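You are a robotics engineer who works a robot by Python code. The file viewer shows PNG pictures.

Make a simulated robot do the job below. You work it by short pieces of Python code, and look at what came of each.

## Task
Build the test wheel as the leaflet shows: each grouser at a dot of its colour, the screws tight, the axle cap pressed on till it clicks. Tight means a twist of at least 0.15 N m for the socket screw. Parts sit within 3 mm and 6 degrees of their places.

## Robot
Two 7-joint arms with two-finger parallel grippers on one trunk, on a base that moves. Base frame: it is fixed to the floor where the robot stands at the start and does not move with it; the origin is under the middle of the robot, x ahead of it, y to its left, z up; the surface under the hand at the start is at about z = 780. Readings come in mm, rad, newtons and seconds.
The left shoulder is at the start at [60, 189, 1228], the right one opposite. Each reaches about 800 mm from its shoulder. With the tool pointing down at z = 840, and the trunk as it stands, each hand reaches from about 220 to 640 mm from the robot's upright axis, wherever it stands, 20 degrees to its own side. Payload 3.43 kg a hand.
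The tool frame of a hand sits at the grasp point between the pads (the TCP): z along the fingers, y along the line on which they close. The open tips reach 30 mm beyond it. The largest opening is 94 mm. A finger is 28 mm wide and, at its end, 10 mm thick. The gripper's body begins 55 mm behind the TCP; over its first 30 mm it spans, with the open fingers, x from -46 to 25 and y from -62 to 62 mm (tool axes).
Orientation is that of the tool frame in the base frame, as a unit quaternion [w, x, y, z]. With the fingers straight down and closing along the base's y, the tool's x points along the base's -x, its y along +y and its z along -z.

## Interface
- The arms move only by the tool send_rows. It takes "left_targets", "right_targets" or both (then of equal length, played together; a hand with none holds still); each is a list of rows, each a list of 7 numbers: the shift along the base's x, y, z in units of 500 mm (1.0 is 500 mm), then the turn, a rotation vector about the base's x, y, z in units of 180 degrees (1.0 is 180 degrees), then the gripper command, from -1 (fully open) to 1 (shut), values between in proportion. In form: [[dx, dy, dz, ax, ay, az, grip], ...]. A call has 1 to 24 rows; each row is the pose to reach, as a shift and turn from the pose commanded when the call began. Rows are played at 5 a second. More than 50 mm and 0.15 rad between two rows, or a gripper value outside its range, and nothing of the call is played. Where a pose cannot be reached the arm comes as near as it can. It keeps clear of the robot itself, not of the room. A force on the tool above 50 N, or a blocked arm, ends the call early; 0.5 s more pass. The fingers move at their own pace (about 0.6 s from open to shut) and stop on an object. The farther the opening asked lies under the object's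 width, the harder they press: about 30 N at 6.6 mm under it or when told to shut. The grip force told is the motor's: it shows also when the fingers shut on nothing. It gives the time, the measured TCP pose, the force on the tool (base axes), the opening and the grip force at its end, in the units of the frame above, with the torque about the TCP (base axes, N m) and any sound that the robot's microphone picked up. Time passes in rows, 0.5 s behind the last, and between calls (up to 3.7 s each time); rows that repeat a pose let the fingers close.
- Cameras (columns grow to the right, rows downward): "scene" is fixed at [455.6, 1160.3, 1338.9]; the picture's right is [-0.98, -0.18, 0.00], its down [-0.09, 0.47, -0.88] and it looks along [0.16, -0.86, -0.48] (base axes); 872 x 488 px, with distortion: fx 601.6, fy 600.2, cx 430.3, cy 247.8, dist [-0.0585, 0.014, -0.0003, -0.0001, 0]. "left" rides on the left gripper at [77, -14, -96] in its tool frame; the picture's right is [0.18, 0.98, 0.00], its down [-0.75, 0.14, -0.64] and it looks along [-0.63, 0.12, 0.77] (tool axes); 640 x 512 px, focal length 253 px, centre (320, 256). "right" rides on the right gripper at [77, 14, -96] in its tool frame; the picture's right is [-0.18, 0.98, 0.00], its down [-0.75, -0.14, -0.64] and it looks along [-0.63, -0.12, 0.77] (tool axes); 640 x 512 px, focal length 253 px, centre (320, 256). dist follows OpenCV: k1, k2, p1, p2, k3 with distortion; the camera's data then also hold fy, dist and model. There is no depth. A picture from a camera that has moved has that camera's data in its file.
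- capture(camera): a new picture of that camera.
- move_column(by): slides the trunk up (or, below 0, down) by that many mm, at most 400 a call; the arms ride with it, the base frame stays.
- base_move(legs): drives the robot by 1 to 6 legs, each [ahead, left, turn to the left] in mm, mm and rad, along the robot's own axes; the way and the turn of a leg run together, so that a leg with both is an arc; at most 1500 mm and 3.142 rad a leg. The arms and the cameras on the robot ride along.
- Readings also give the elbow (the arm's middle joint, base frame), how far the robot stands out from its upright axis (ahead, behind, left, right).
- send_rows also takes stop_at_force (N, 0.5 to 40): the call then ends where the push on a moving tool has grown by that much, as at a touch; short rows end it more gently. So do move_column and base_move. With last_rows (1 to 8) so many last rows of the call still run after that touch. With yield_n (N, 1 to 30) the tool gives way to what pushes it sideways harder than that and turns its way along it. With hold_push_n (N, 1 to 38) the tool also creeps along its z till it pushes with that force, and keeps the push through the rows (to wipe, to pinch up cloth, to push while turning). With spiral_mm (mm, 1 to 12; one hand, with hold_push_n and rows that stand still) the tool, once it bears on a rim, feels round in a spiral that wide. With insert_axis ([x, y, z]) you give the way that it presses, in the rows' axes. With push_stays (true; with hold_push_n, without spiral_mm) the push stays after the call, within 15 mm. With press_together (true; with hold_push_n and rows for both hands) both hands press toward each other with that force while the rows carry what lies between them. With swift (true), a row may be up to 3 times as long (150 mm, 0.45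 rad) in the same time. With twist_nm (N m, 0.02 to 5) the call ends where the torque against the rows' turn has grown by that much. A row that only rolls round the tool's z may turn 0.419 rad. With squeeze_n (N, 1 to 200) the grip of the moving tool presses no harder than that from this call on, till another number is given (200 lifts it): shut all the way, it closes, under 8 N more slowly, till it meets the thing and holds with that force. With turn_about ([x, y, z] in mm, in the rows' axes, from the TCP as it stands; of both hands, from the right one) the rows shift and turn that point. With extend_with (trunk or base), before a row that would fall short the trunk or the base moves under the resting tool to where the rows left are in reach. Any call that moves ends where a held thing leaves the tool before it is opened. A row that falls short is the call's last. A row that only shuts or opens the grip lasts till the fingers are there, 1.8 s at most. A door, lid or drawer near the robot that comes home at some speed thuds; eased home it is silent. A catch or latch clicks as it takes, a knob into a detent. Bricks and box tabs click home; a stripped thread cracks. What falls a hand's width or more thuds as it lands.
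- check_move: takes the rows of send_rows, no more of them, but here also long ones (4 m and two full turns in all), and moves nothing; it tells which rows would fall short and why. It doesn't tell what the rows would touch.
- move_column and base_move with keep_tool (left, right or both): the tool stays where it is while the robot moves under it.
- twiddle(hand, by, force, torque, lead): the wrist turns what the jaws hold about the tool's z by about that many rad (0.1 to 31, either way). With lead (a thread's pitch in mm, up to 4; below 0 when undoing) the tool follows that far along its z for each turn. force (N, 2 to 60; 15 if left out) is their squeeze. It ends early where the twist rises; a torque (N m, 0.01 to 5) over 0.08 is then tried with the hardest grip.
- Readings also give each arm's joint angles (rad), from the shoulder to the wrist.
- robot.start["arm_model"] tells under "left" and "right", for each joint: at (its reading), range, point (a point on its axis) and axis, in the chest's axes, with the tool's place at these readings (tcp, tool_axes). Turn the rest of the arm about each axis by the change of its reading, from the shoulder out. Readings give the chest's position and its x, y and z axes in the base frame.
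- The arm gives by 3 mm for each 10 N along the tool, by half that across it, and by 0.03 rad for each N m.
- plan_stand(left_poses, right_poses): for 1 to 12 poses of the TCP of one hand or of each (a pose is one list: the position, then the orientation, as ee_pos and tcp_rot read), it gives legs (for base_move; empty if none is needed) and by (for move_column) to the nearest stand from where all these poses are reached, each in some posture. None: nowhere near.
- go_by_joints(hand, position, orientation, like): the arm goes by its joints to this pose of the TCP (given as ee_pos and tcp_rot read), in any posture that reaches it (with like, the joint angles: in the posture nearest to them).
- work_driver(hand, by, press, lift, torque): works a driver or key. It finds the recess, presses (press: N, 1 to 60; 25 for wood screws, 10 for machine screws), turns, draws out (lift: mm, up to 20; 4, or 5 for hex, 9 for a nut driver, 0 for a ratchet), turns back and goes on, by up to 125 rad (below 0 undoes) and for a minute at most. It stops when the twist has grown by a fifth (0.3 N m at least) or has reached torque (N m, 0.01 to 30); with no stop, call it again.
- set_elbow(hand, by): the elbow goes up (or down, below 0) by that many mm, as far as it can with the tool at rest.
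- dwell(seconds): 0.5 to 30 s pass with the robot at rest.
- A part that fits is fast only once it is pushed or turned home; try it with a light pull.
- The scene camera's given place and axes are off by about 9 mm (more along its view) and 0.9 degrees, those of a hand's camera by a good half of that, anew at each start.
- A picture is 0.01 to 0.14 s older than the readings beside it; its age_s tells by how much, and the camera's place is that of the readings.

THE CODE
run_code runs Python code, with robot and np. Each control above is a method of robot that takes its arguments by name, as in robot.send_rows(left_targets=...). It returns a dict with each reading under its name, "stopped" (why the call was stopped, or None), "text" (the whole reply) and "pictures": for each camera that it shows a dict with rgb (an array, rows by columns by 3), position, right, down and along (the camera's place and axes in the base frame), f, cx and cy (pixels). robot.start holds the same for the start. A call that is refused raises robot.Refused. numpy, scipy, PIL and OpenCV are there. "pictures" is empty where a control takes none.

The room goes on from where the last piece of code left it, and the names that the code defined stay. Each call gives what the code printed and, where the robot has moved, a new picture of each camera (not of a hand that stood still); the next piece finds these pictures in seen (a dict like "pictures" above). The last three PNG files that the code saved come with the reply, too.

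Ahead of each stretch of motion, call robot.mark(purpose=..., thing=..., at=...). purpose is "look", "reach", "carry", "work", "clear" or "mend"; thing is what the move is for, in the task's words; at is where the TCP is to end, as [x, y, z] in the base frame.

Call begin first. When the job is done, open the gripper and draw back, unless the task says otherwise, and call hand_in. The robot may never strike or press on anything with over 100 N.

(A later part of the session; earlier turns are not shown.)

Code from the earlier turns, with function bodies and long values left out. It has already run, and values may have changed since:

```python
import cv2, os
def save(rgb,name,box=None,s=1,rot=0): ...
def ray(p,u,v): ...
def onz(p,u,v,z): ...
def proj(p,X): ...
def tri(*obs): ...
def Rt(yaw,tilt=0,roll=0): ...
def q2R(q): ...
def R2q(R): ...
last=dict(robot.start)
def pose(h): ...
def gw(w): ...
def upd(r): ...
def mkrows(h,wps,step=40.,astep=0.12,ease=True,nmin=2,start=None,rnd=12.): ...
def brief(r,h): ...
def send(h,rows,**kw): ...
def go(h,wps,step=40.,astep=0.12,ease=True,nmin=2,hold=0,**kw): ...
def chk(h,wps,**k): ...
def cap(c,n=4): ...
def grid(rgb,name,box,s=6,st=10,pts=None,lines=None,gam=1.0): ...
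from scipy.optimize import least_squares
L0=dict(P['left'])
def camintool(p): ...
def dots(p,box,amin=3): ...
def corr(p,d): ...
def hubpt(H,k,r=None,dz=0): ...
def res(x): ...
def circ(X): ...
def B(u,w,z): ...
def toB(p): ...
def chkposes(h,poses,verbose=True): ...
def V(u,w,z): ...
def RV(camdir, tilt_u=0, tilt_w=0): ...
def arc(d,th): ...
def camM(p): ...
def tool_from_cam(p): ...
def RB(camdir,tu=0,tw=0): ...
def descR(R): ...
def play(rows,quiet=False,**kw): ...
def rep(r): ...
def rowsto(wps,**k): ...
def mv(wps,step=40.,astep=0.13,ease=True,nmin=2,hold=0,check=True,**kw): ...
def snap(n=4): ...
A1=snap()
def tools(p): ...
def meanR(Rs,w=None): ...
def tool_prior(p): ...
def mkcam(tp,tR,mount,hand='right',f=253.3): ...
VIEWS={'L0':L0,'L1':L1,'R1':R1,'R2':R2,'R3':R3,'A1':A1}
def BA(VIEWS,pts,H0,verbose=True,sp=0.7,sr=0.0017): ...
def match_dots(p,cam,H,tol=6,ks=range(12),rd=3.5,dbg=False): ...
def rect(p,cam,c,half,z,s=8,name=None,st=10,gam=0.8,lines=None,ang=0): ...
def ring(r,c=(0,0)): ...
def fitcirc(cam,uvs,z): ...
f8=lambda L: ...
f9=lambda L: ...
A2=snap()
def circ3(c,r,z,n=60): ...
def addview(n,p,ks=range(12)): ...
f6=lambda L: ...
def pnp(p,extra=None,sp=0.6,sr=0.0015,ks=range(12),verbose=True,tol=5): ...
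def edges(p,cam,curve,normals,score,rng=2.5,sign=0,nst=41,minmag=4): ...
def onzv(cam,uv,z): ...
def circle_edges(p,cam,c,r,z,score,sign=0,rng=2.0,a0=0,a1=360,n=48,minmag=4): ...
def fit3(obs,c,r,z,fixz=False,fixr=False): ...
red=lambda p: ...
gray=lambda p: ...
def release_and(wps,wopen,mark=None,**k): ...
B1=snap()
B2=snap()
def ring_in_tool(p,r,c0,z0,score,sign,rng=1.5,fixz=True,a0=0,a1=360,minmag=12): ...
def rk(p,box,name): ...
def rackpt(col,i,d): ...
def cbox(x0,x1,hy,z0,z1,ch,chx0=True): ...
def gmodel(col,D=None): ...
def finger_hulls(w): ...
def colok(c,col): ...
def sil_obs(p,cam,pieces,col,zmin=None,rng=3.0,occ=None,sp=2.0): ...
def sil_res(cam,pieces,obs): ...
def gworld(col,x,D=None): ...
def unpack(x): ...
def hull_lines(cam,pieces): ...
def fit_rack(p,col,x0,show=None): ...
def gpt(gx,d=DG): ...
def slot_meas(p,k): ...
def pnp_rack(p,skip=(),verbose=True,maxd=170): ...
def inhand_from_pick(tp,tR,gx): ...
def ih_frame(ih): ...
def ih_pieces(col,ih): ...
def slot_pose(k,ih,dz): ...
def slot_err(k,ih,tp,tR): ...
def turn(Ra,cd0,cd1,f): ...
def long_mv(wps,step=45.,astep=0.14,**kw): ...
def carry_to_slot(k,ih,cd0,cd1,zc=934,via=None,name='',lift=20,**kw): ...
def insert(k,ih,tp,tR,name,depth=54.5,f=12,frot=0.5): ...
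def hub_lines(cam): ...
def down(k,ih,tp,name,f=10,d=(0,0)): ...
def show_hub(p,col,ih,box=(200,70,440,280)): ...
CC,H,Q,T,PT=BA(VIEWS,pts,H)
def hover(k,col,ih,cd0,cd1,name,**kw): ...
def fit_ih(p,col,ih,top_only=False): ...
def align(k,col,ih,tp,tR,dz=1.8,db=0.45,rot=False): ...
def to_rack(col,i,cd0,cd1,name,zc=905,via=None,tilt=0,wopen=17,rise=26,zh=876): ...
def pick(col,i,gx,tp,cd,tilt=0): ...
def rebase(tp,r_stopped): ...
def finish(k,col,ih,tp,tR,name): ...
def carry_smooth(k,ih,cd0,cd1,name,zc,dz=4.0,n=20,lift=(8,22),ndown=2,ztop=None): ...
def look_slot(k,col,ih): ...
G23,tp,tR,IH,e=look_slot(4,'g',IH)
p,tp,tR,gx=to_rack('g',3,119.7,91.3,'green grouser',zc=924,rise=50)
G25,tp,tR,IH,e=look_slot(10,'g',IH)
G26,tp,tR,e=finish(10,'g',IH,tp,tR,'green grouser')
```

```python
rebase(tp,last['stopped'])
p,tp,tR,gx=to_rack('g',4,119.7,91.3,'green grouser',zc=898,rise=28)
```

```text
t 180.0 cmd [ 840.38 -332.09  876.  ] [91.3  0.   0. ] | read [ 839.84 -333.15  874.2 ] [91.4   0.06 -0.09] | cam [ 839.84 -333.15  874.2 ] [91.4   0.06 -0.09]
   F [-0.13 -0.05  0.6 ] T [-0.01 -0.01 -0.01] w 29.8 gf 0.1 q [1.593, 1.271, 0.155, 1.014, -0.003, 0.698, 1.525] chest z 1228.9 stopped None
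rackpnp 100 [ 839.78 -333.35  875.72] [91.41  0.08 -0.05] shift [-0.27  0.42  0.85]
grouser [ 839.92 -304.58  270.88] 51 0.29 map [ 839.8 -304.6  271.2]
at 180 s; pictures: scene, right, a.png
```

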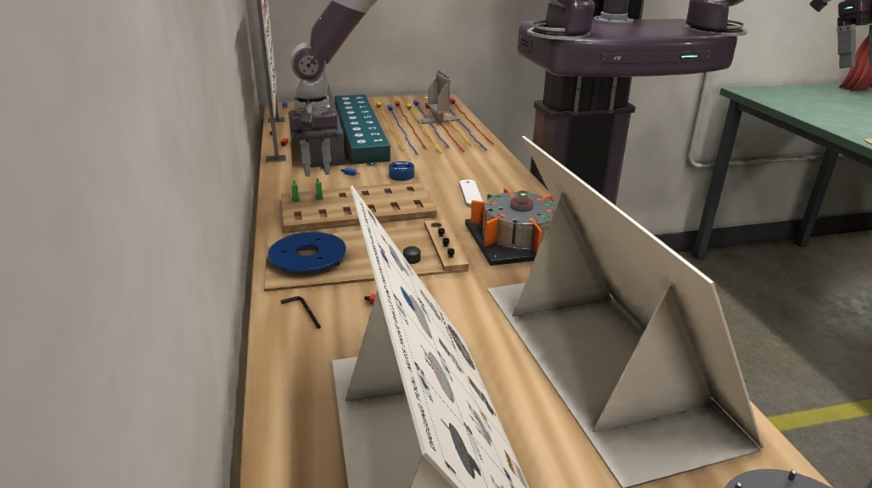

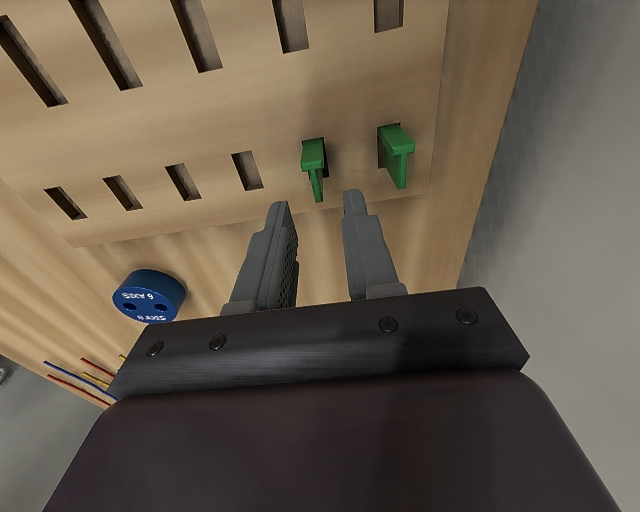

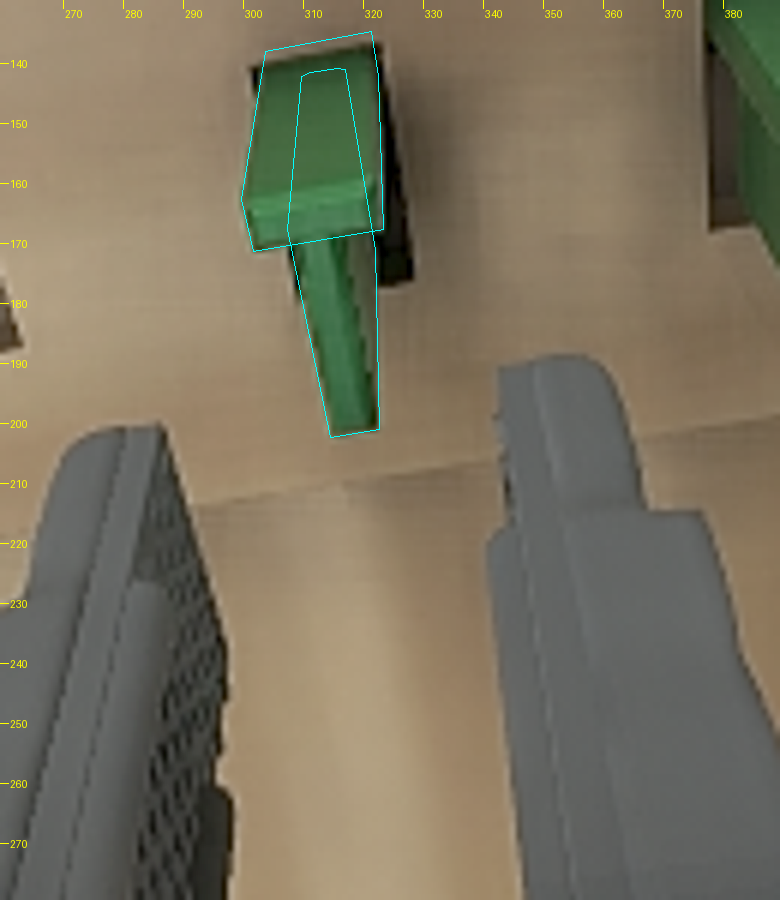

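```python
gx[2]=271.2
p,tp,tR,IH=pick('g',4,gx,tp,91.3)
carry_smooth(0,IH,91.3,179.7,'green grouser',zc=934,ztop=929,n=14)
G27,tp,tR,IH,e=look_slot(0,'g',IH)
```

```text
t 182.0 cmd [ 840.49 -332.17  848.3 ] [91.3  0.   0. ] | read [ 841.4 -332.3  846.8] [91.4   0.22 -0.13] | cam [ 841.4 -332.3  846.8] [91.4   0.22 -0.13]
   F [ 0.25  0.33 -0.3 ] T [ 0.01 -0.02 -0.01] w 3.7 gf 29.7 q [1.59, 1.358, 0.145, 0.944, -0.003, 0.689, 1.529] chest z 1228.9 stopped None
rackpnp 62 [ 841.23 -332.4   847.82] [91.41  0.17 -0.11] shift [-0.57 -0.28  0.95]
in hand: origin [27.87 -0.67 13.46] dir [-1. -0.  0.] down [ 0. -0.  1.]
in-hand fit 29 [ 0.11 -0.1   0.01  0.14]
t 186.7 cmd [562.25 -74.32 915.57] [179.74   0.13  -0.  ] | read [562.46 -73.44 915.6 ] [179.61   0.16   0.2 ] | cam [562.46 -73.44 915.6 ] [179.61   0.16   0.2 ]
   F [ 0.79  1.07 -0.2 ] T [0.01 0.01 0.02] w 3.7 gf 30.4 q [0.768, 0.667, 0.524, 1.77, 0.003, 0.178, 0.803] chest z 1229.2 stopped None
pnp [0, 1, 2, 9, 10, 11] [562.23 -73.18 916.06] [179.69   0.11   0.2 ] shift [ 0.1  -0.56  0.21] res px 0.06
(array([-0.06,  1.39,  4.51]), array([ 0.2 ,  0.03, -0.05]))
in-hand fit 62 [-0.31 -0.04 -0.02 -0.08]
(array([0.27, 1.32, 4.55]), array([ 0.2 ,  0.01, -0.05]))
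at 187 s; pictures: scene, right, a.png
```

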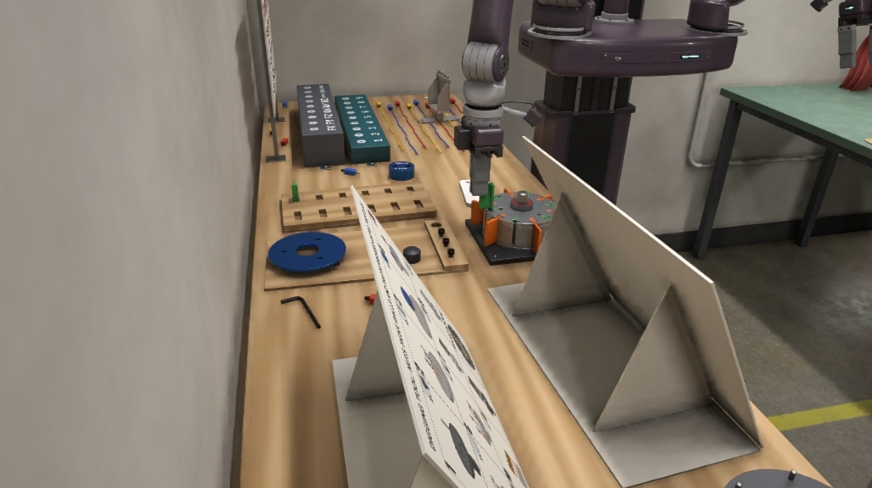

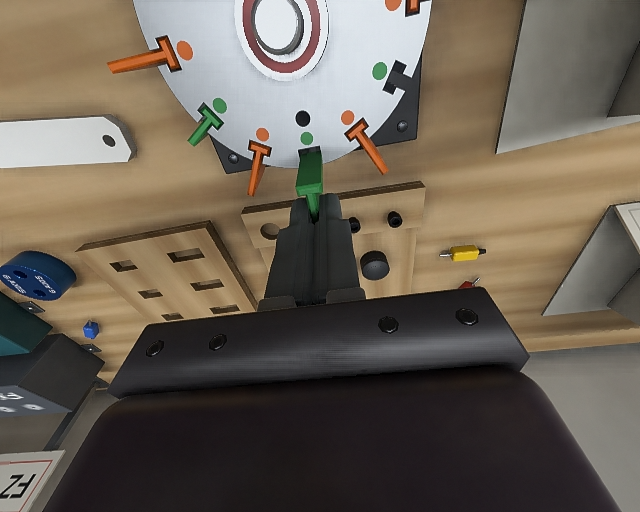

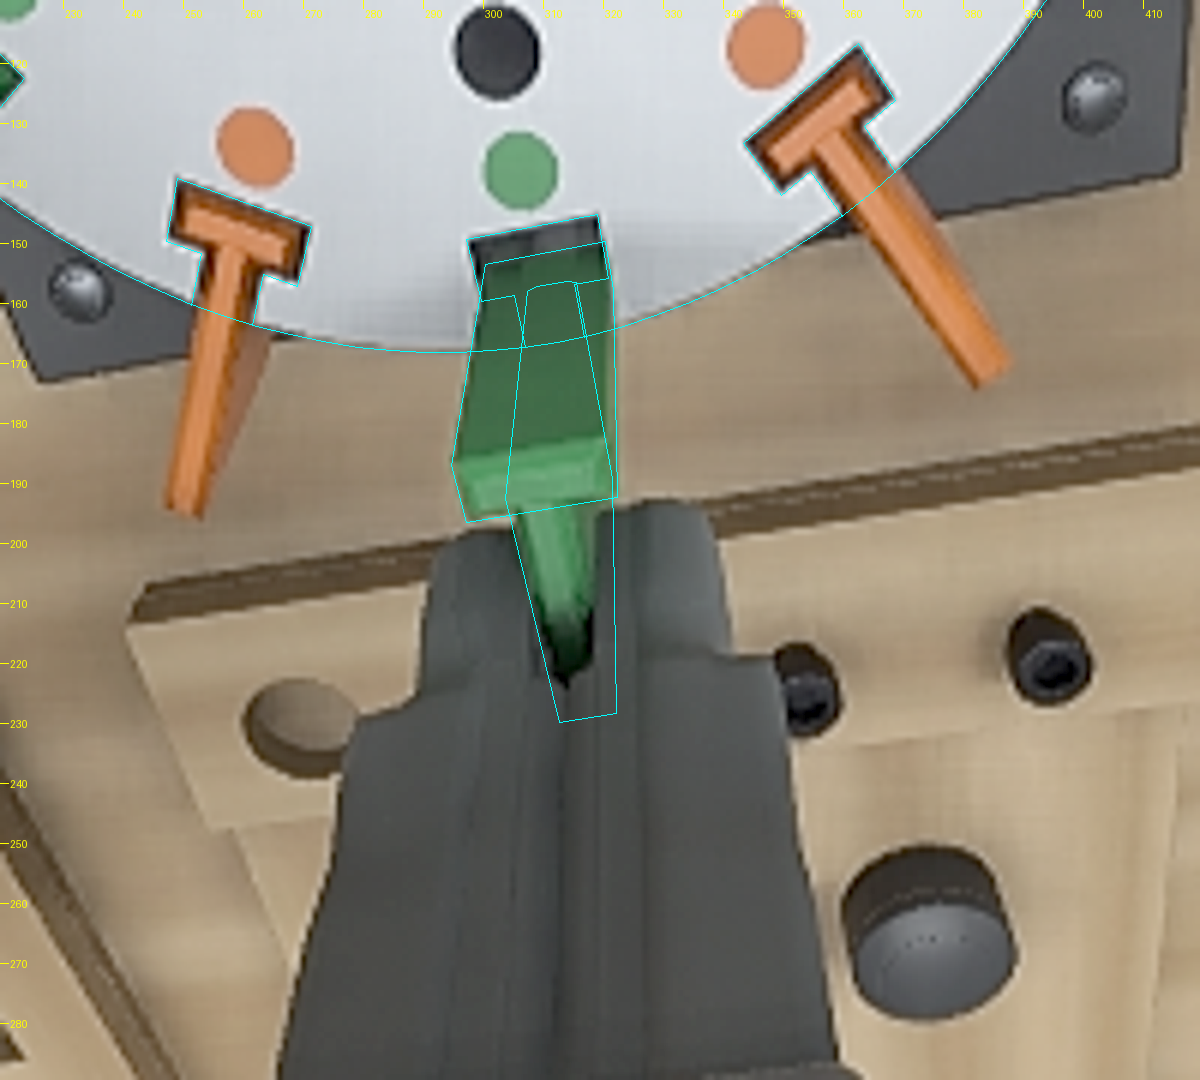

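```python
G28,tp,tR,e=finish(0,'g',IH,tp,tR,'green grouser')
```

```text
t 187.3 cmd [562.07 -73.95 913.92] [179.74   0.13  -0.  ] | read [563.  -75.2 912.8] [179.61   0.16   0.2 ] | cam [563.  -75.2 912.8] [179.61   0.16   0.2 ]
   F [-1.22  0.2  -0.1 ] T [-0.03  0.01 -0.04] w 3.7 gf 30.1 q [0.77, 0.672, 0.525, 1.766, 0.003, 0.173, 0.801] chest z 1229.2 stopped None
pnp [0, 1, 2, 9, 10, 11] [562.36 -73.93 913.84] [179.69   0.1    0.22] shift [-0.07  1.43  0.32] res px 0.08
(array([0.39, 0.59, 2.32]), array([ 0.22,  0.02, -0.06]))
t 190.7 cmd [562.36 -74.22 857.51] [179.74   0.13  -0.  ] | read [563.03 -75.65 861.5 ] [179.61   0.16   0.2 ] | cam [563.03 -75.65 861.5 ] [179.61   0.16   0.2 ]
   F [ 0.59  1.38 -0.2 ] T [ 0.    0.   -0.01] w 3.7 gf 30.1 q [0.773, 0.824, 0.559, 1.658, 0.01, 0.094, 0.794] chest z 1229.2 stopped stopped in row 13 (right hand): the force on the tool changed by as much as was asked; the commanded pose now lies on the row's line, as far along as the tool got
  >> stopped in row 13 (right hand): the force on the tool changed by as much as was asked; the commanded pose now lies on the row's line, as far along as the tool got
pnp [0, 1, 2, 9, 10, 11] [562.4  -74.92 861.59] [179.68   0.15   0.24] shift [-0.2   0.91 -0.32] res px 0.07
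slot err [  0.49  -0.37 -49.95] [ 0.24 -0.04 -0.06]
at 191 s; pictures: scene, right
```

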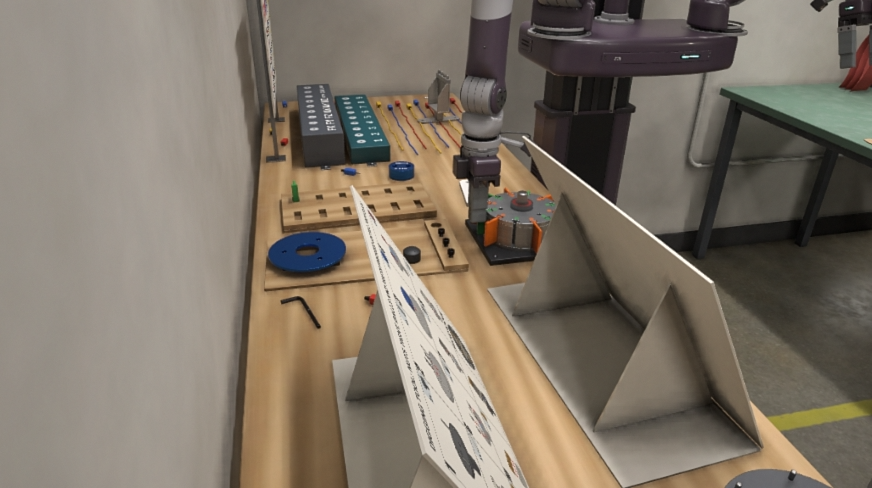

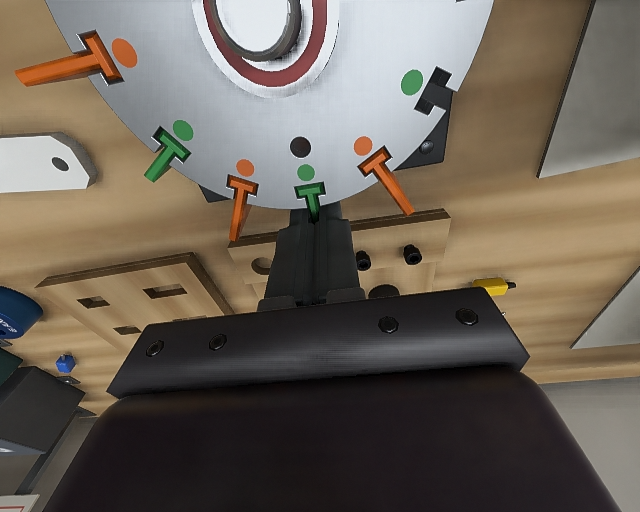

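```python
rebase(tp,last['stopped'])
p,tp,tR,gx=to_rack('g',5,179.7,91.3,'green grouser',zc=898,rise=28,tilt=2)
```

```text
t 195.0 cmd [ 887.36 -330.87  875.95] [91.3  2.  -0. ] | read [ 888.32 -331.86  874.4 ] [91.15  1.94  0.2 ] | cam [ 888.32 -331.86  874.4 ] [91.15  1.94  0.2 ]
   F [0.51 0.43 0.9 ] T [-0.01 -0.05 -0.04] w 29.9 gf 0.2 q [1.592, 1.494, 0.033, 0.684, 0.003, 0.897, 1.527] chest z 1228.8 stopped None
rackpnp 49 [ 887.8  -332.35  875.44] [91.2   1.94  0.18] shift [-0.6   0.06  0.38]
grouser [ 889.91 -303.34  270.83] 50 0.29 map [ 889.78 -303.38  271.2 ]
at 195 s; pictures: scene, right, a.png
```

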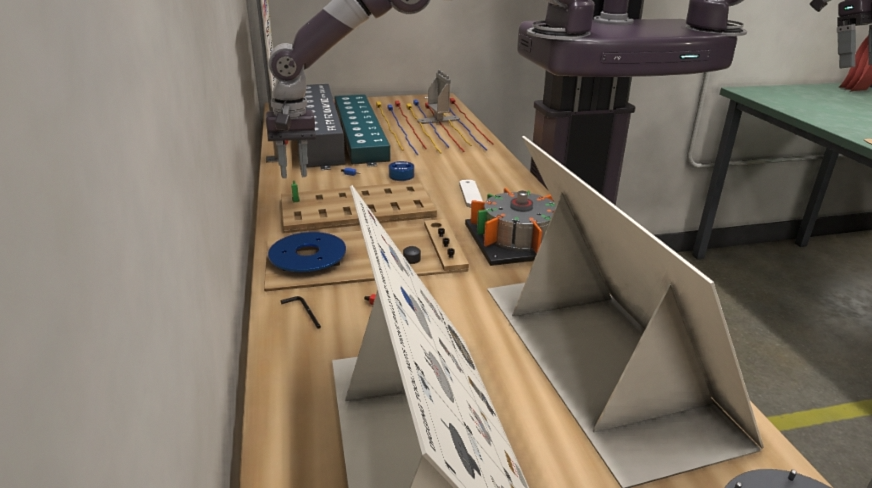

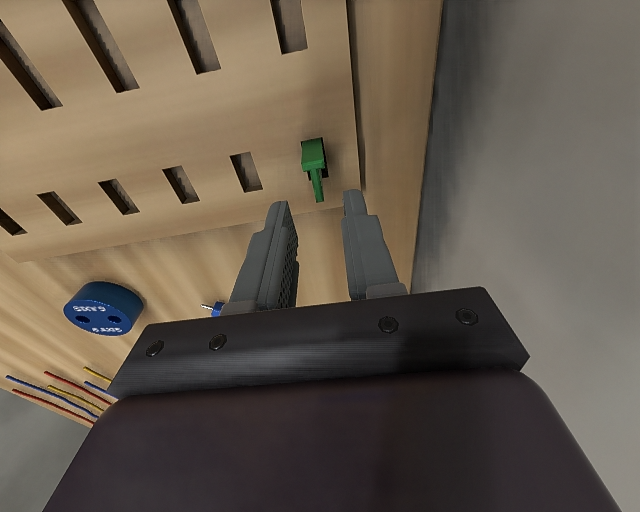

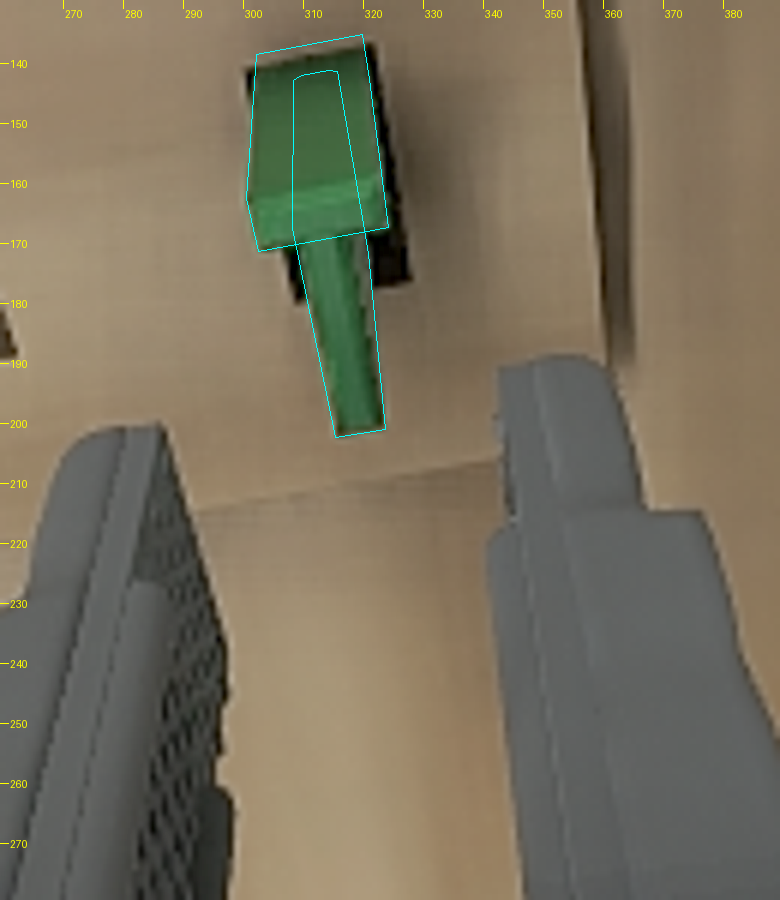

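```python
gx[2]=271.2
p,tp,tR,IH=pick('g',5,gx,tp,91.3,tilt=2)
carry_smooth(2,IH,91.3,239.7,'green grouser',zc=936,ztop=930,n=19)
G29,tp,tR,IH,e=look_slot(2,'g',IH)
```

```text
t 197.1 cmd [ 888.46 -330.93  848.26] [91.3  2.   0. ] | read [ 887.91 -331.8   847.8 ] [91.24  2.42  0.11] | cam [ 887.91 -331.8   847.8 ] [91.24  2.42  0.11]
   F [ 0.25 -0.43  2.  ] T [ 0.03  0.02 -0.01] w 4.0 gf 29.7 q [1.588, 1.604, 0.002, 0.592, 0.002, 0.904, 1.531] chest z 1228.8 stopped None
rackpnp 0 [ 888.47 -331.52  848.05] [91.23  2.32  0.12] shift [0. 0. 0.]
in hand: origin [28.12  1.48 13.86] dir [-1. -0. -0.] down [-0.   -0.04  1.  ]
in-hand fit 32 [-0.1  -0.18  0.01  0.29]
t 202.6 cmd [519.45   0.57 915.79] [239.74  -0.04  -0.06] | read [518.71   2.08 915.3 ] [239.68  -0.25   0.04] | cam [518.71   2.08 915.3 ] [239.68  -0.25   0.04]
   F [ 0.43 -0.51 -0.2 ] T [ 0.03  0.03 -0.05] w 4.0 gf 30.1 q [0.55, 0.705, 0.529, 1.614, 0.023, 0.295, -0.044] chest z 1228.9 stopped None
pnp [0, 1, 2, 3, 4, 11] [518.82   1.07 915.83] [239.7   -0.29   0.04] shift [ 0.33 -0.32 -0.15] res px 0.11
(array([0.07, 1.12, 4.06]), array([ 0.27,  0.04, -0.04]))
in-hand fit 52 [-0.14 -0.06 -0.06 -0.22]
(array([0.27, 0.9 , 4.12]), array([ 0.27, -0.02, -0.04]))
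at 203 s; pictures: scene, right, a.png
```

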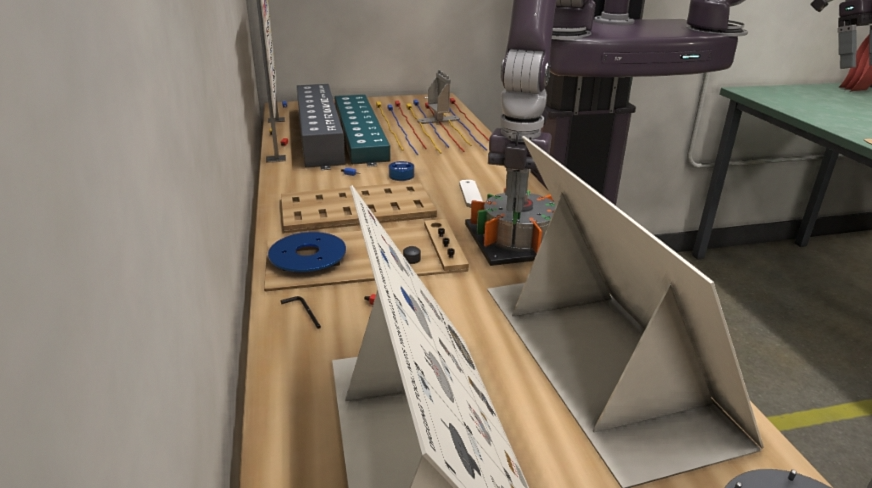

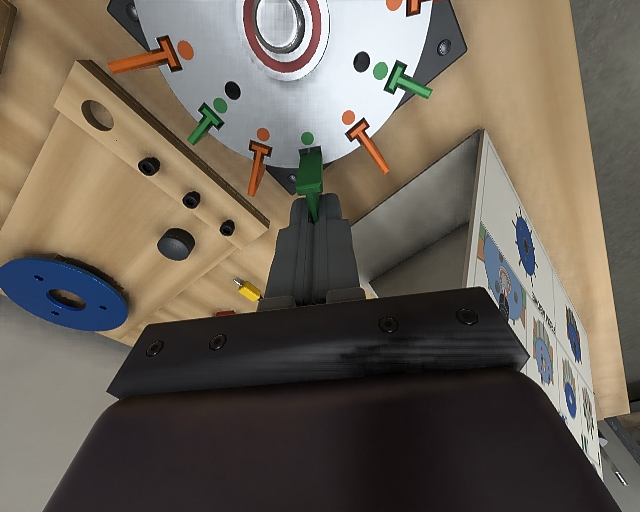

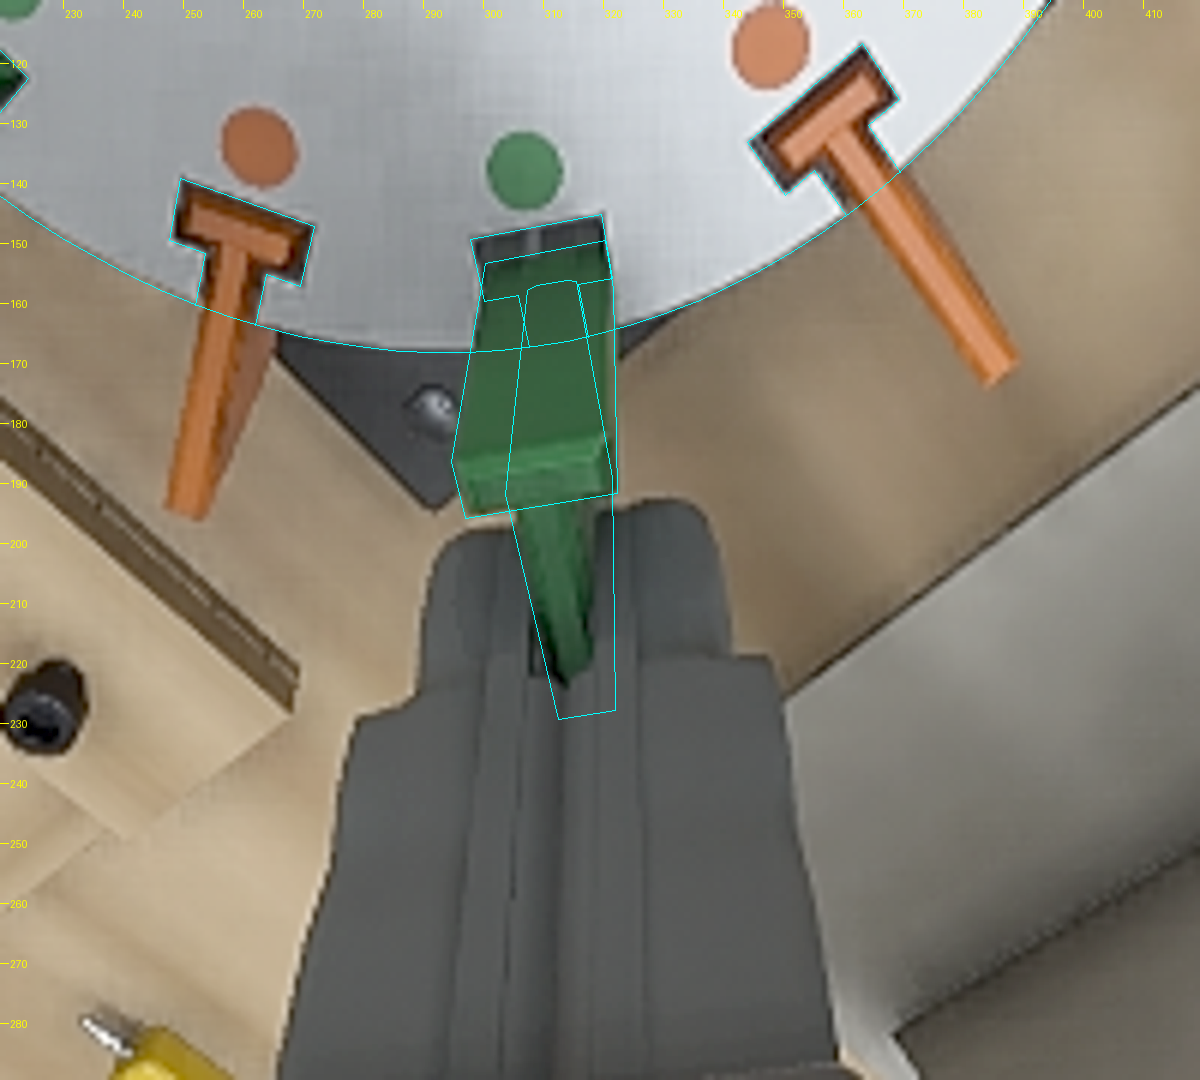

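```python
G30,tp,tR,e=finish(2,'g',IH,tp,tR,'green grouser')
TP30,ST30=tp.copy(),last['stopped']
for p in (B1,B2): pnp(p,verbose=False)
blue=lambda p:p['rgb'][...,2].astype(float)-p['rgb'][...,0]
grid(B1['rgb'],'a.png',(0,160,200,330),8,gam=0.65)
grid(G29['rgb'],'b.png',(0,240,150,345),10,gam=0.65)
```

```text
t 206.2 cmd [519.21   0.85 857.71] [239.74  -0.04  -0.06] | read [519.99   0.   861.4 ] [239.68  -0.36   0.  ] | cam [519.99   0.   861.4 ] [239.68  -0.36   0.  ]
   F [-0.09 -0.72  2.1 ] T [-0.05 -0.03  0.03] w 4.0 gf 30.0 q [0.55, 0.862, 0.552, 1.503, 0.021, 0.227, -0.042] chest z 1228.6 stopped stopped in row 13 (right hand): the force on the tool changed by as much as was asked; the commanded pose now lies on the row's line, as far along as the tool got
  >> stopped in row 13 (right hand): the force on the tool changed by as much as was asked; the commanded pose now lies on the row's line, as far along as the tool got
pnp [0, 1, 2, 3, 4, 11] [519.2    0.98 861.84] [239.73  -0.41  -0.05] shift [ 0.01  0.66 -0.15] res px 0.05
slot err [  0.22   0.57 -49.8 ] [ 0.33  0.12 -0.02]
at 206 s; pictures: scene, right, a.png, b.png
```

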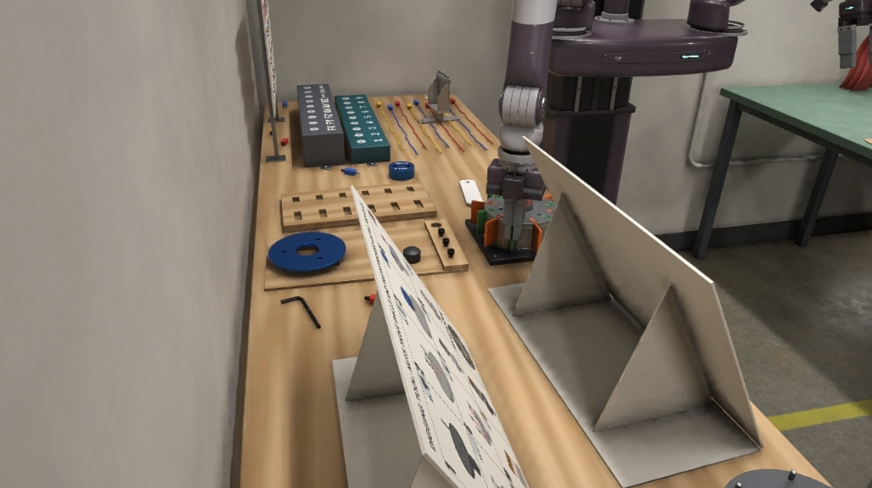

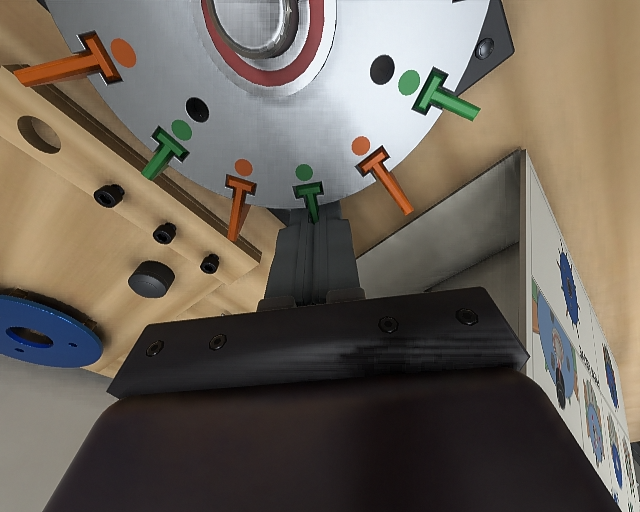

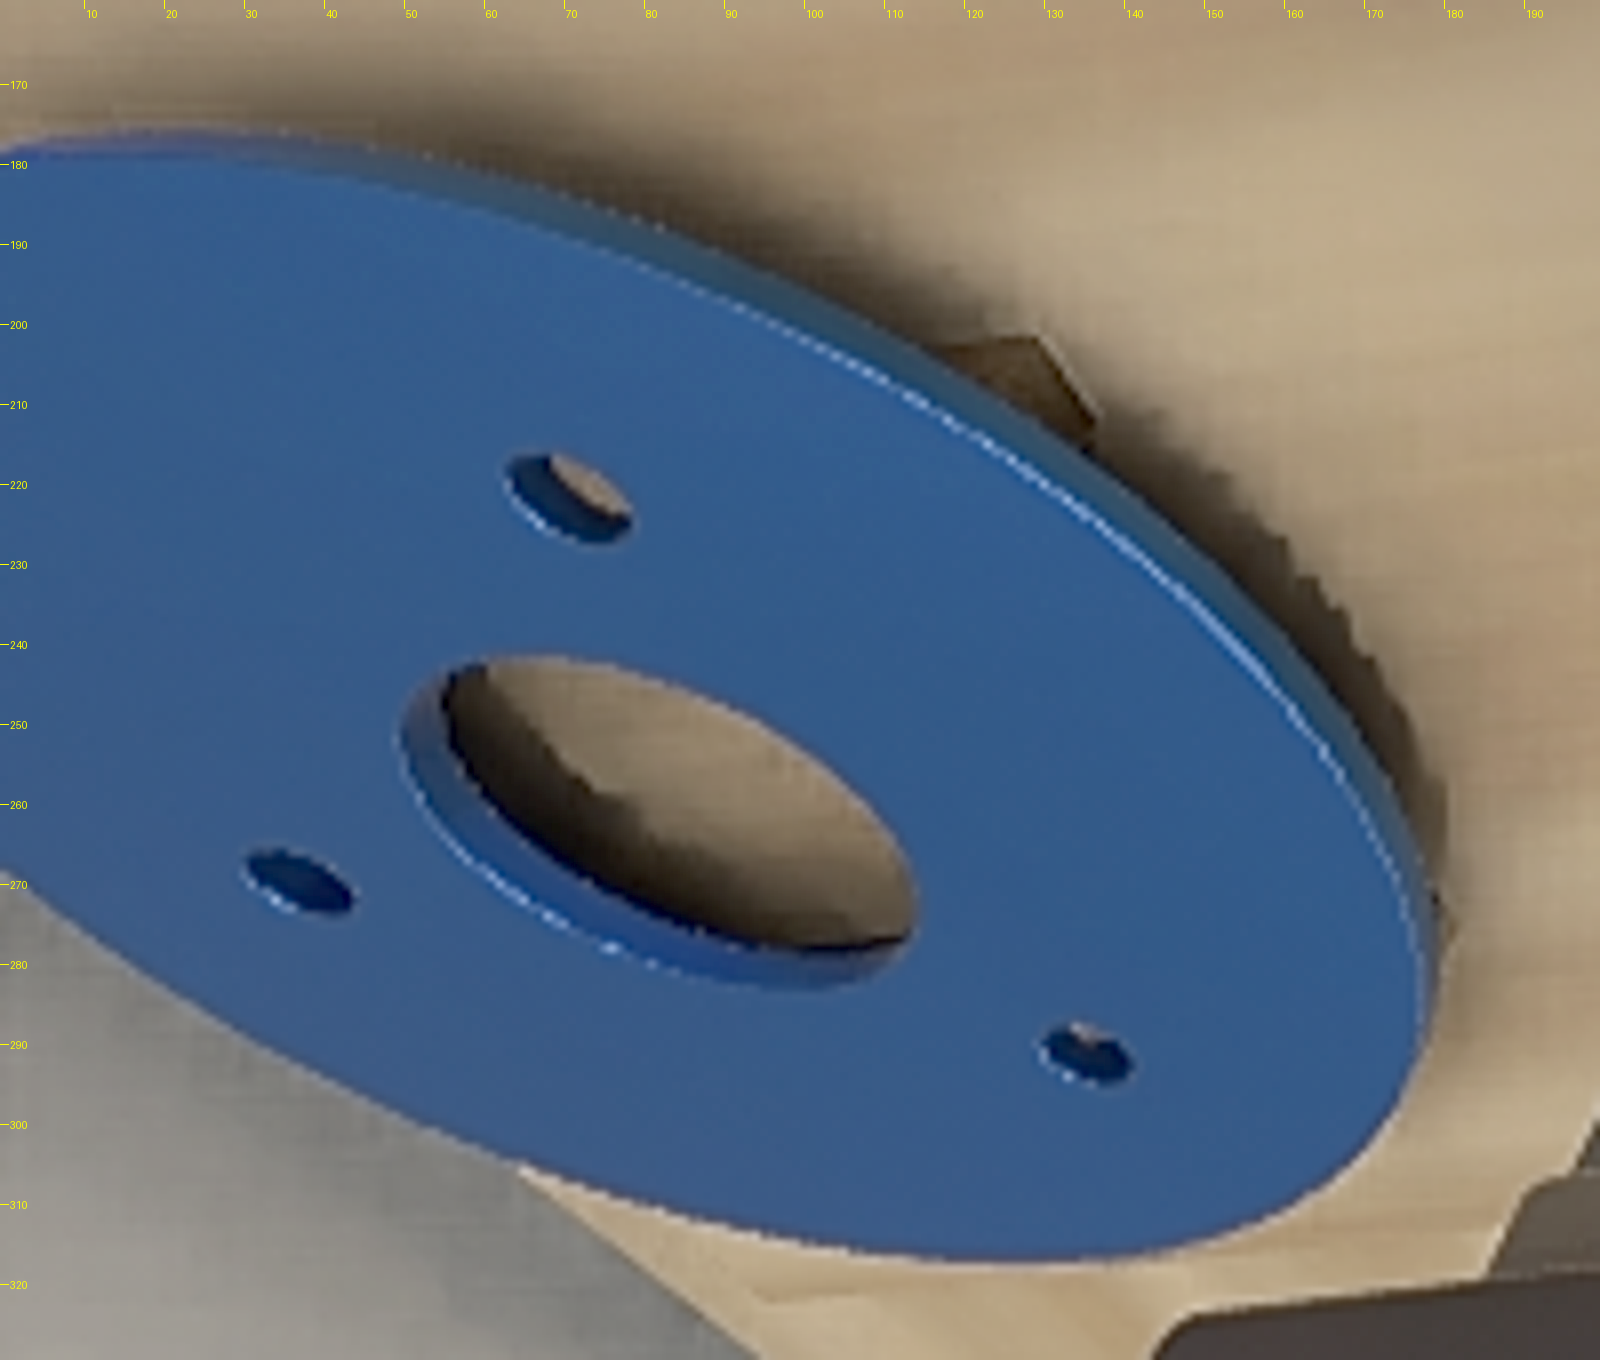

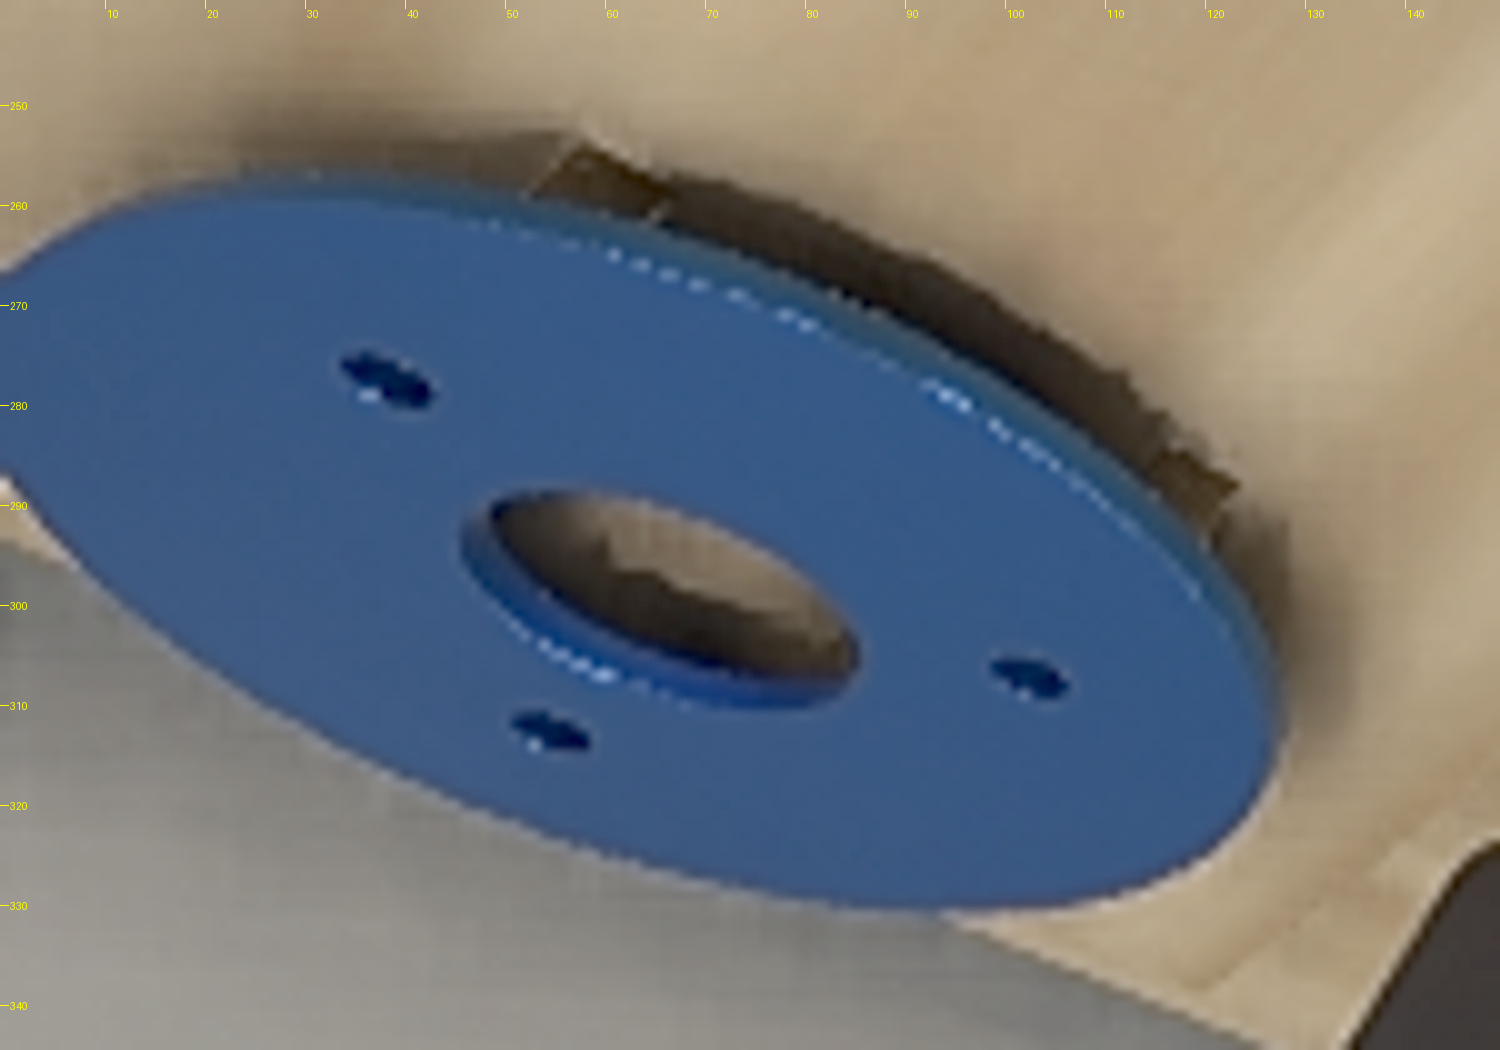

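```python
for n in ('A1','A2','A4'): VIEWS[n]['cam']=Q[n]
pnp(G23,verbose=False)
def cover_fit(ps,x0):
    x=np.array(x0,float)  # u,w,ztop,R,rh,t
    for rg in (3,1.5):
        ob=[]
        for p in ps:
            cb=toB(p['cam']['position']);az=np.degrees(np.arctan2(cb[1]-x[1],cb[0]-x[0]));sc=blue(p);occ=finger_hulls(p['w'])
            for kind,r_,z_,a0,sg in (('R_top',x[3],x[2],az+105,-1),('R_bot',x[3],x[2]-x[5],az-70,-1),('h_top',x[4],x[2],az-65,1),('h_bot',x[4],x[2]-x[5],az+120,1)):
                e=circle_edges(p,p['cam'],x[:2],r_,z_,sc,sg,rng=rg,a0=a0,a1=a0+(150 if kind[0]=='R' else 125),n=30,minmag=8)
                e=np.array([q for q in e if all(cv2.pointPolygonTest(o,(float(q[0]),float(q[1])),True)<-3 for o in occ)]).reshape(-1,4)
                ob.append((p,kind,e))
        def f(x):
            c=B(x[0],x[1],0)[:2];return np.concatenate([np.linalg.norm(onzv(p['cam'],e[:,:2],x[2]-(x[5] if k[2]=='b' else 0))[:,:2]-c,axis=1)-(x[3] if k[0]=='R' else x[4]) for p,k,e in ob if len(e)])
        s=least_squares(f,x,loss='soft_l1',f_scale=0.3);x=s.x;print(x,len(s.fun),np.median(np.abs(s.fun)))
    return x
CV=cover_fit([A1,A2,B1,B2,G29,G23],[876.8,-77.4,802,70,22,5])
for p,hs in ((B1,[(70.3,221.7),(37.3,269.7),(135,291.2)]),(G29,[(38,277.3),(54.3,312.4),(102.2,307.1)]),(A1,[(103,217.7),(76.3,250.2),(142.7,266)])):
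    X=np.array([toB(onz(p['cam'],*uv,CV[2]))[:2]-CV[:2] for uv in hs]);print(np.linalg.norm(X,axis=1),np.degrees(np.arctan2(X[:,1],X[:,0])))
for p,uvs in ((B1,[(129,201.5),(137,211.5)]),(G29,[(57.5,253.3),(66.5,258),(123.5,287.5),(117,284)])):
    print([(toB(onz(p['cam'],*uv,785))[:2]-CV[:2]).round(1).tolist() for uv in uvs])
rect(B1,B1['cam'],CV[:2],85,CV[2],8,'a.png',lines=[ring(CV[3]),ring(CV[4])])
grid(L0['rgb'],'b.png',(250,0,480,110),7,gam=1.0)
```

```text
[877.61 -76.82 801.85  68.34  22.11   5.72] 619 0.45210680746386345
[877.52 -76.81 801.93  68.25  22.08   5.78] 610 0.42600650393832495
[41.38 39.98 41.13] [-122.     -1.26  119.32]
[41.52 40.69 40.92] [-121.49   -2.03  118.92]
[41.73 40.71 40.74] [-121.65   -1.97  120.63]
[[-55.7, -35.2], [-56.1, -26.8]]
[[-54.9, -36.7], [-54.7, -27.3], [-53.3, 39.1], [-53.7, 30.7]]
at 206 s; pictures: a.png, b.png
```

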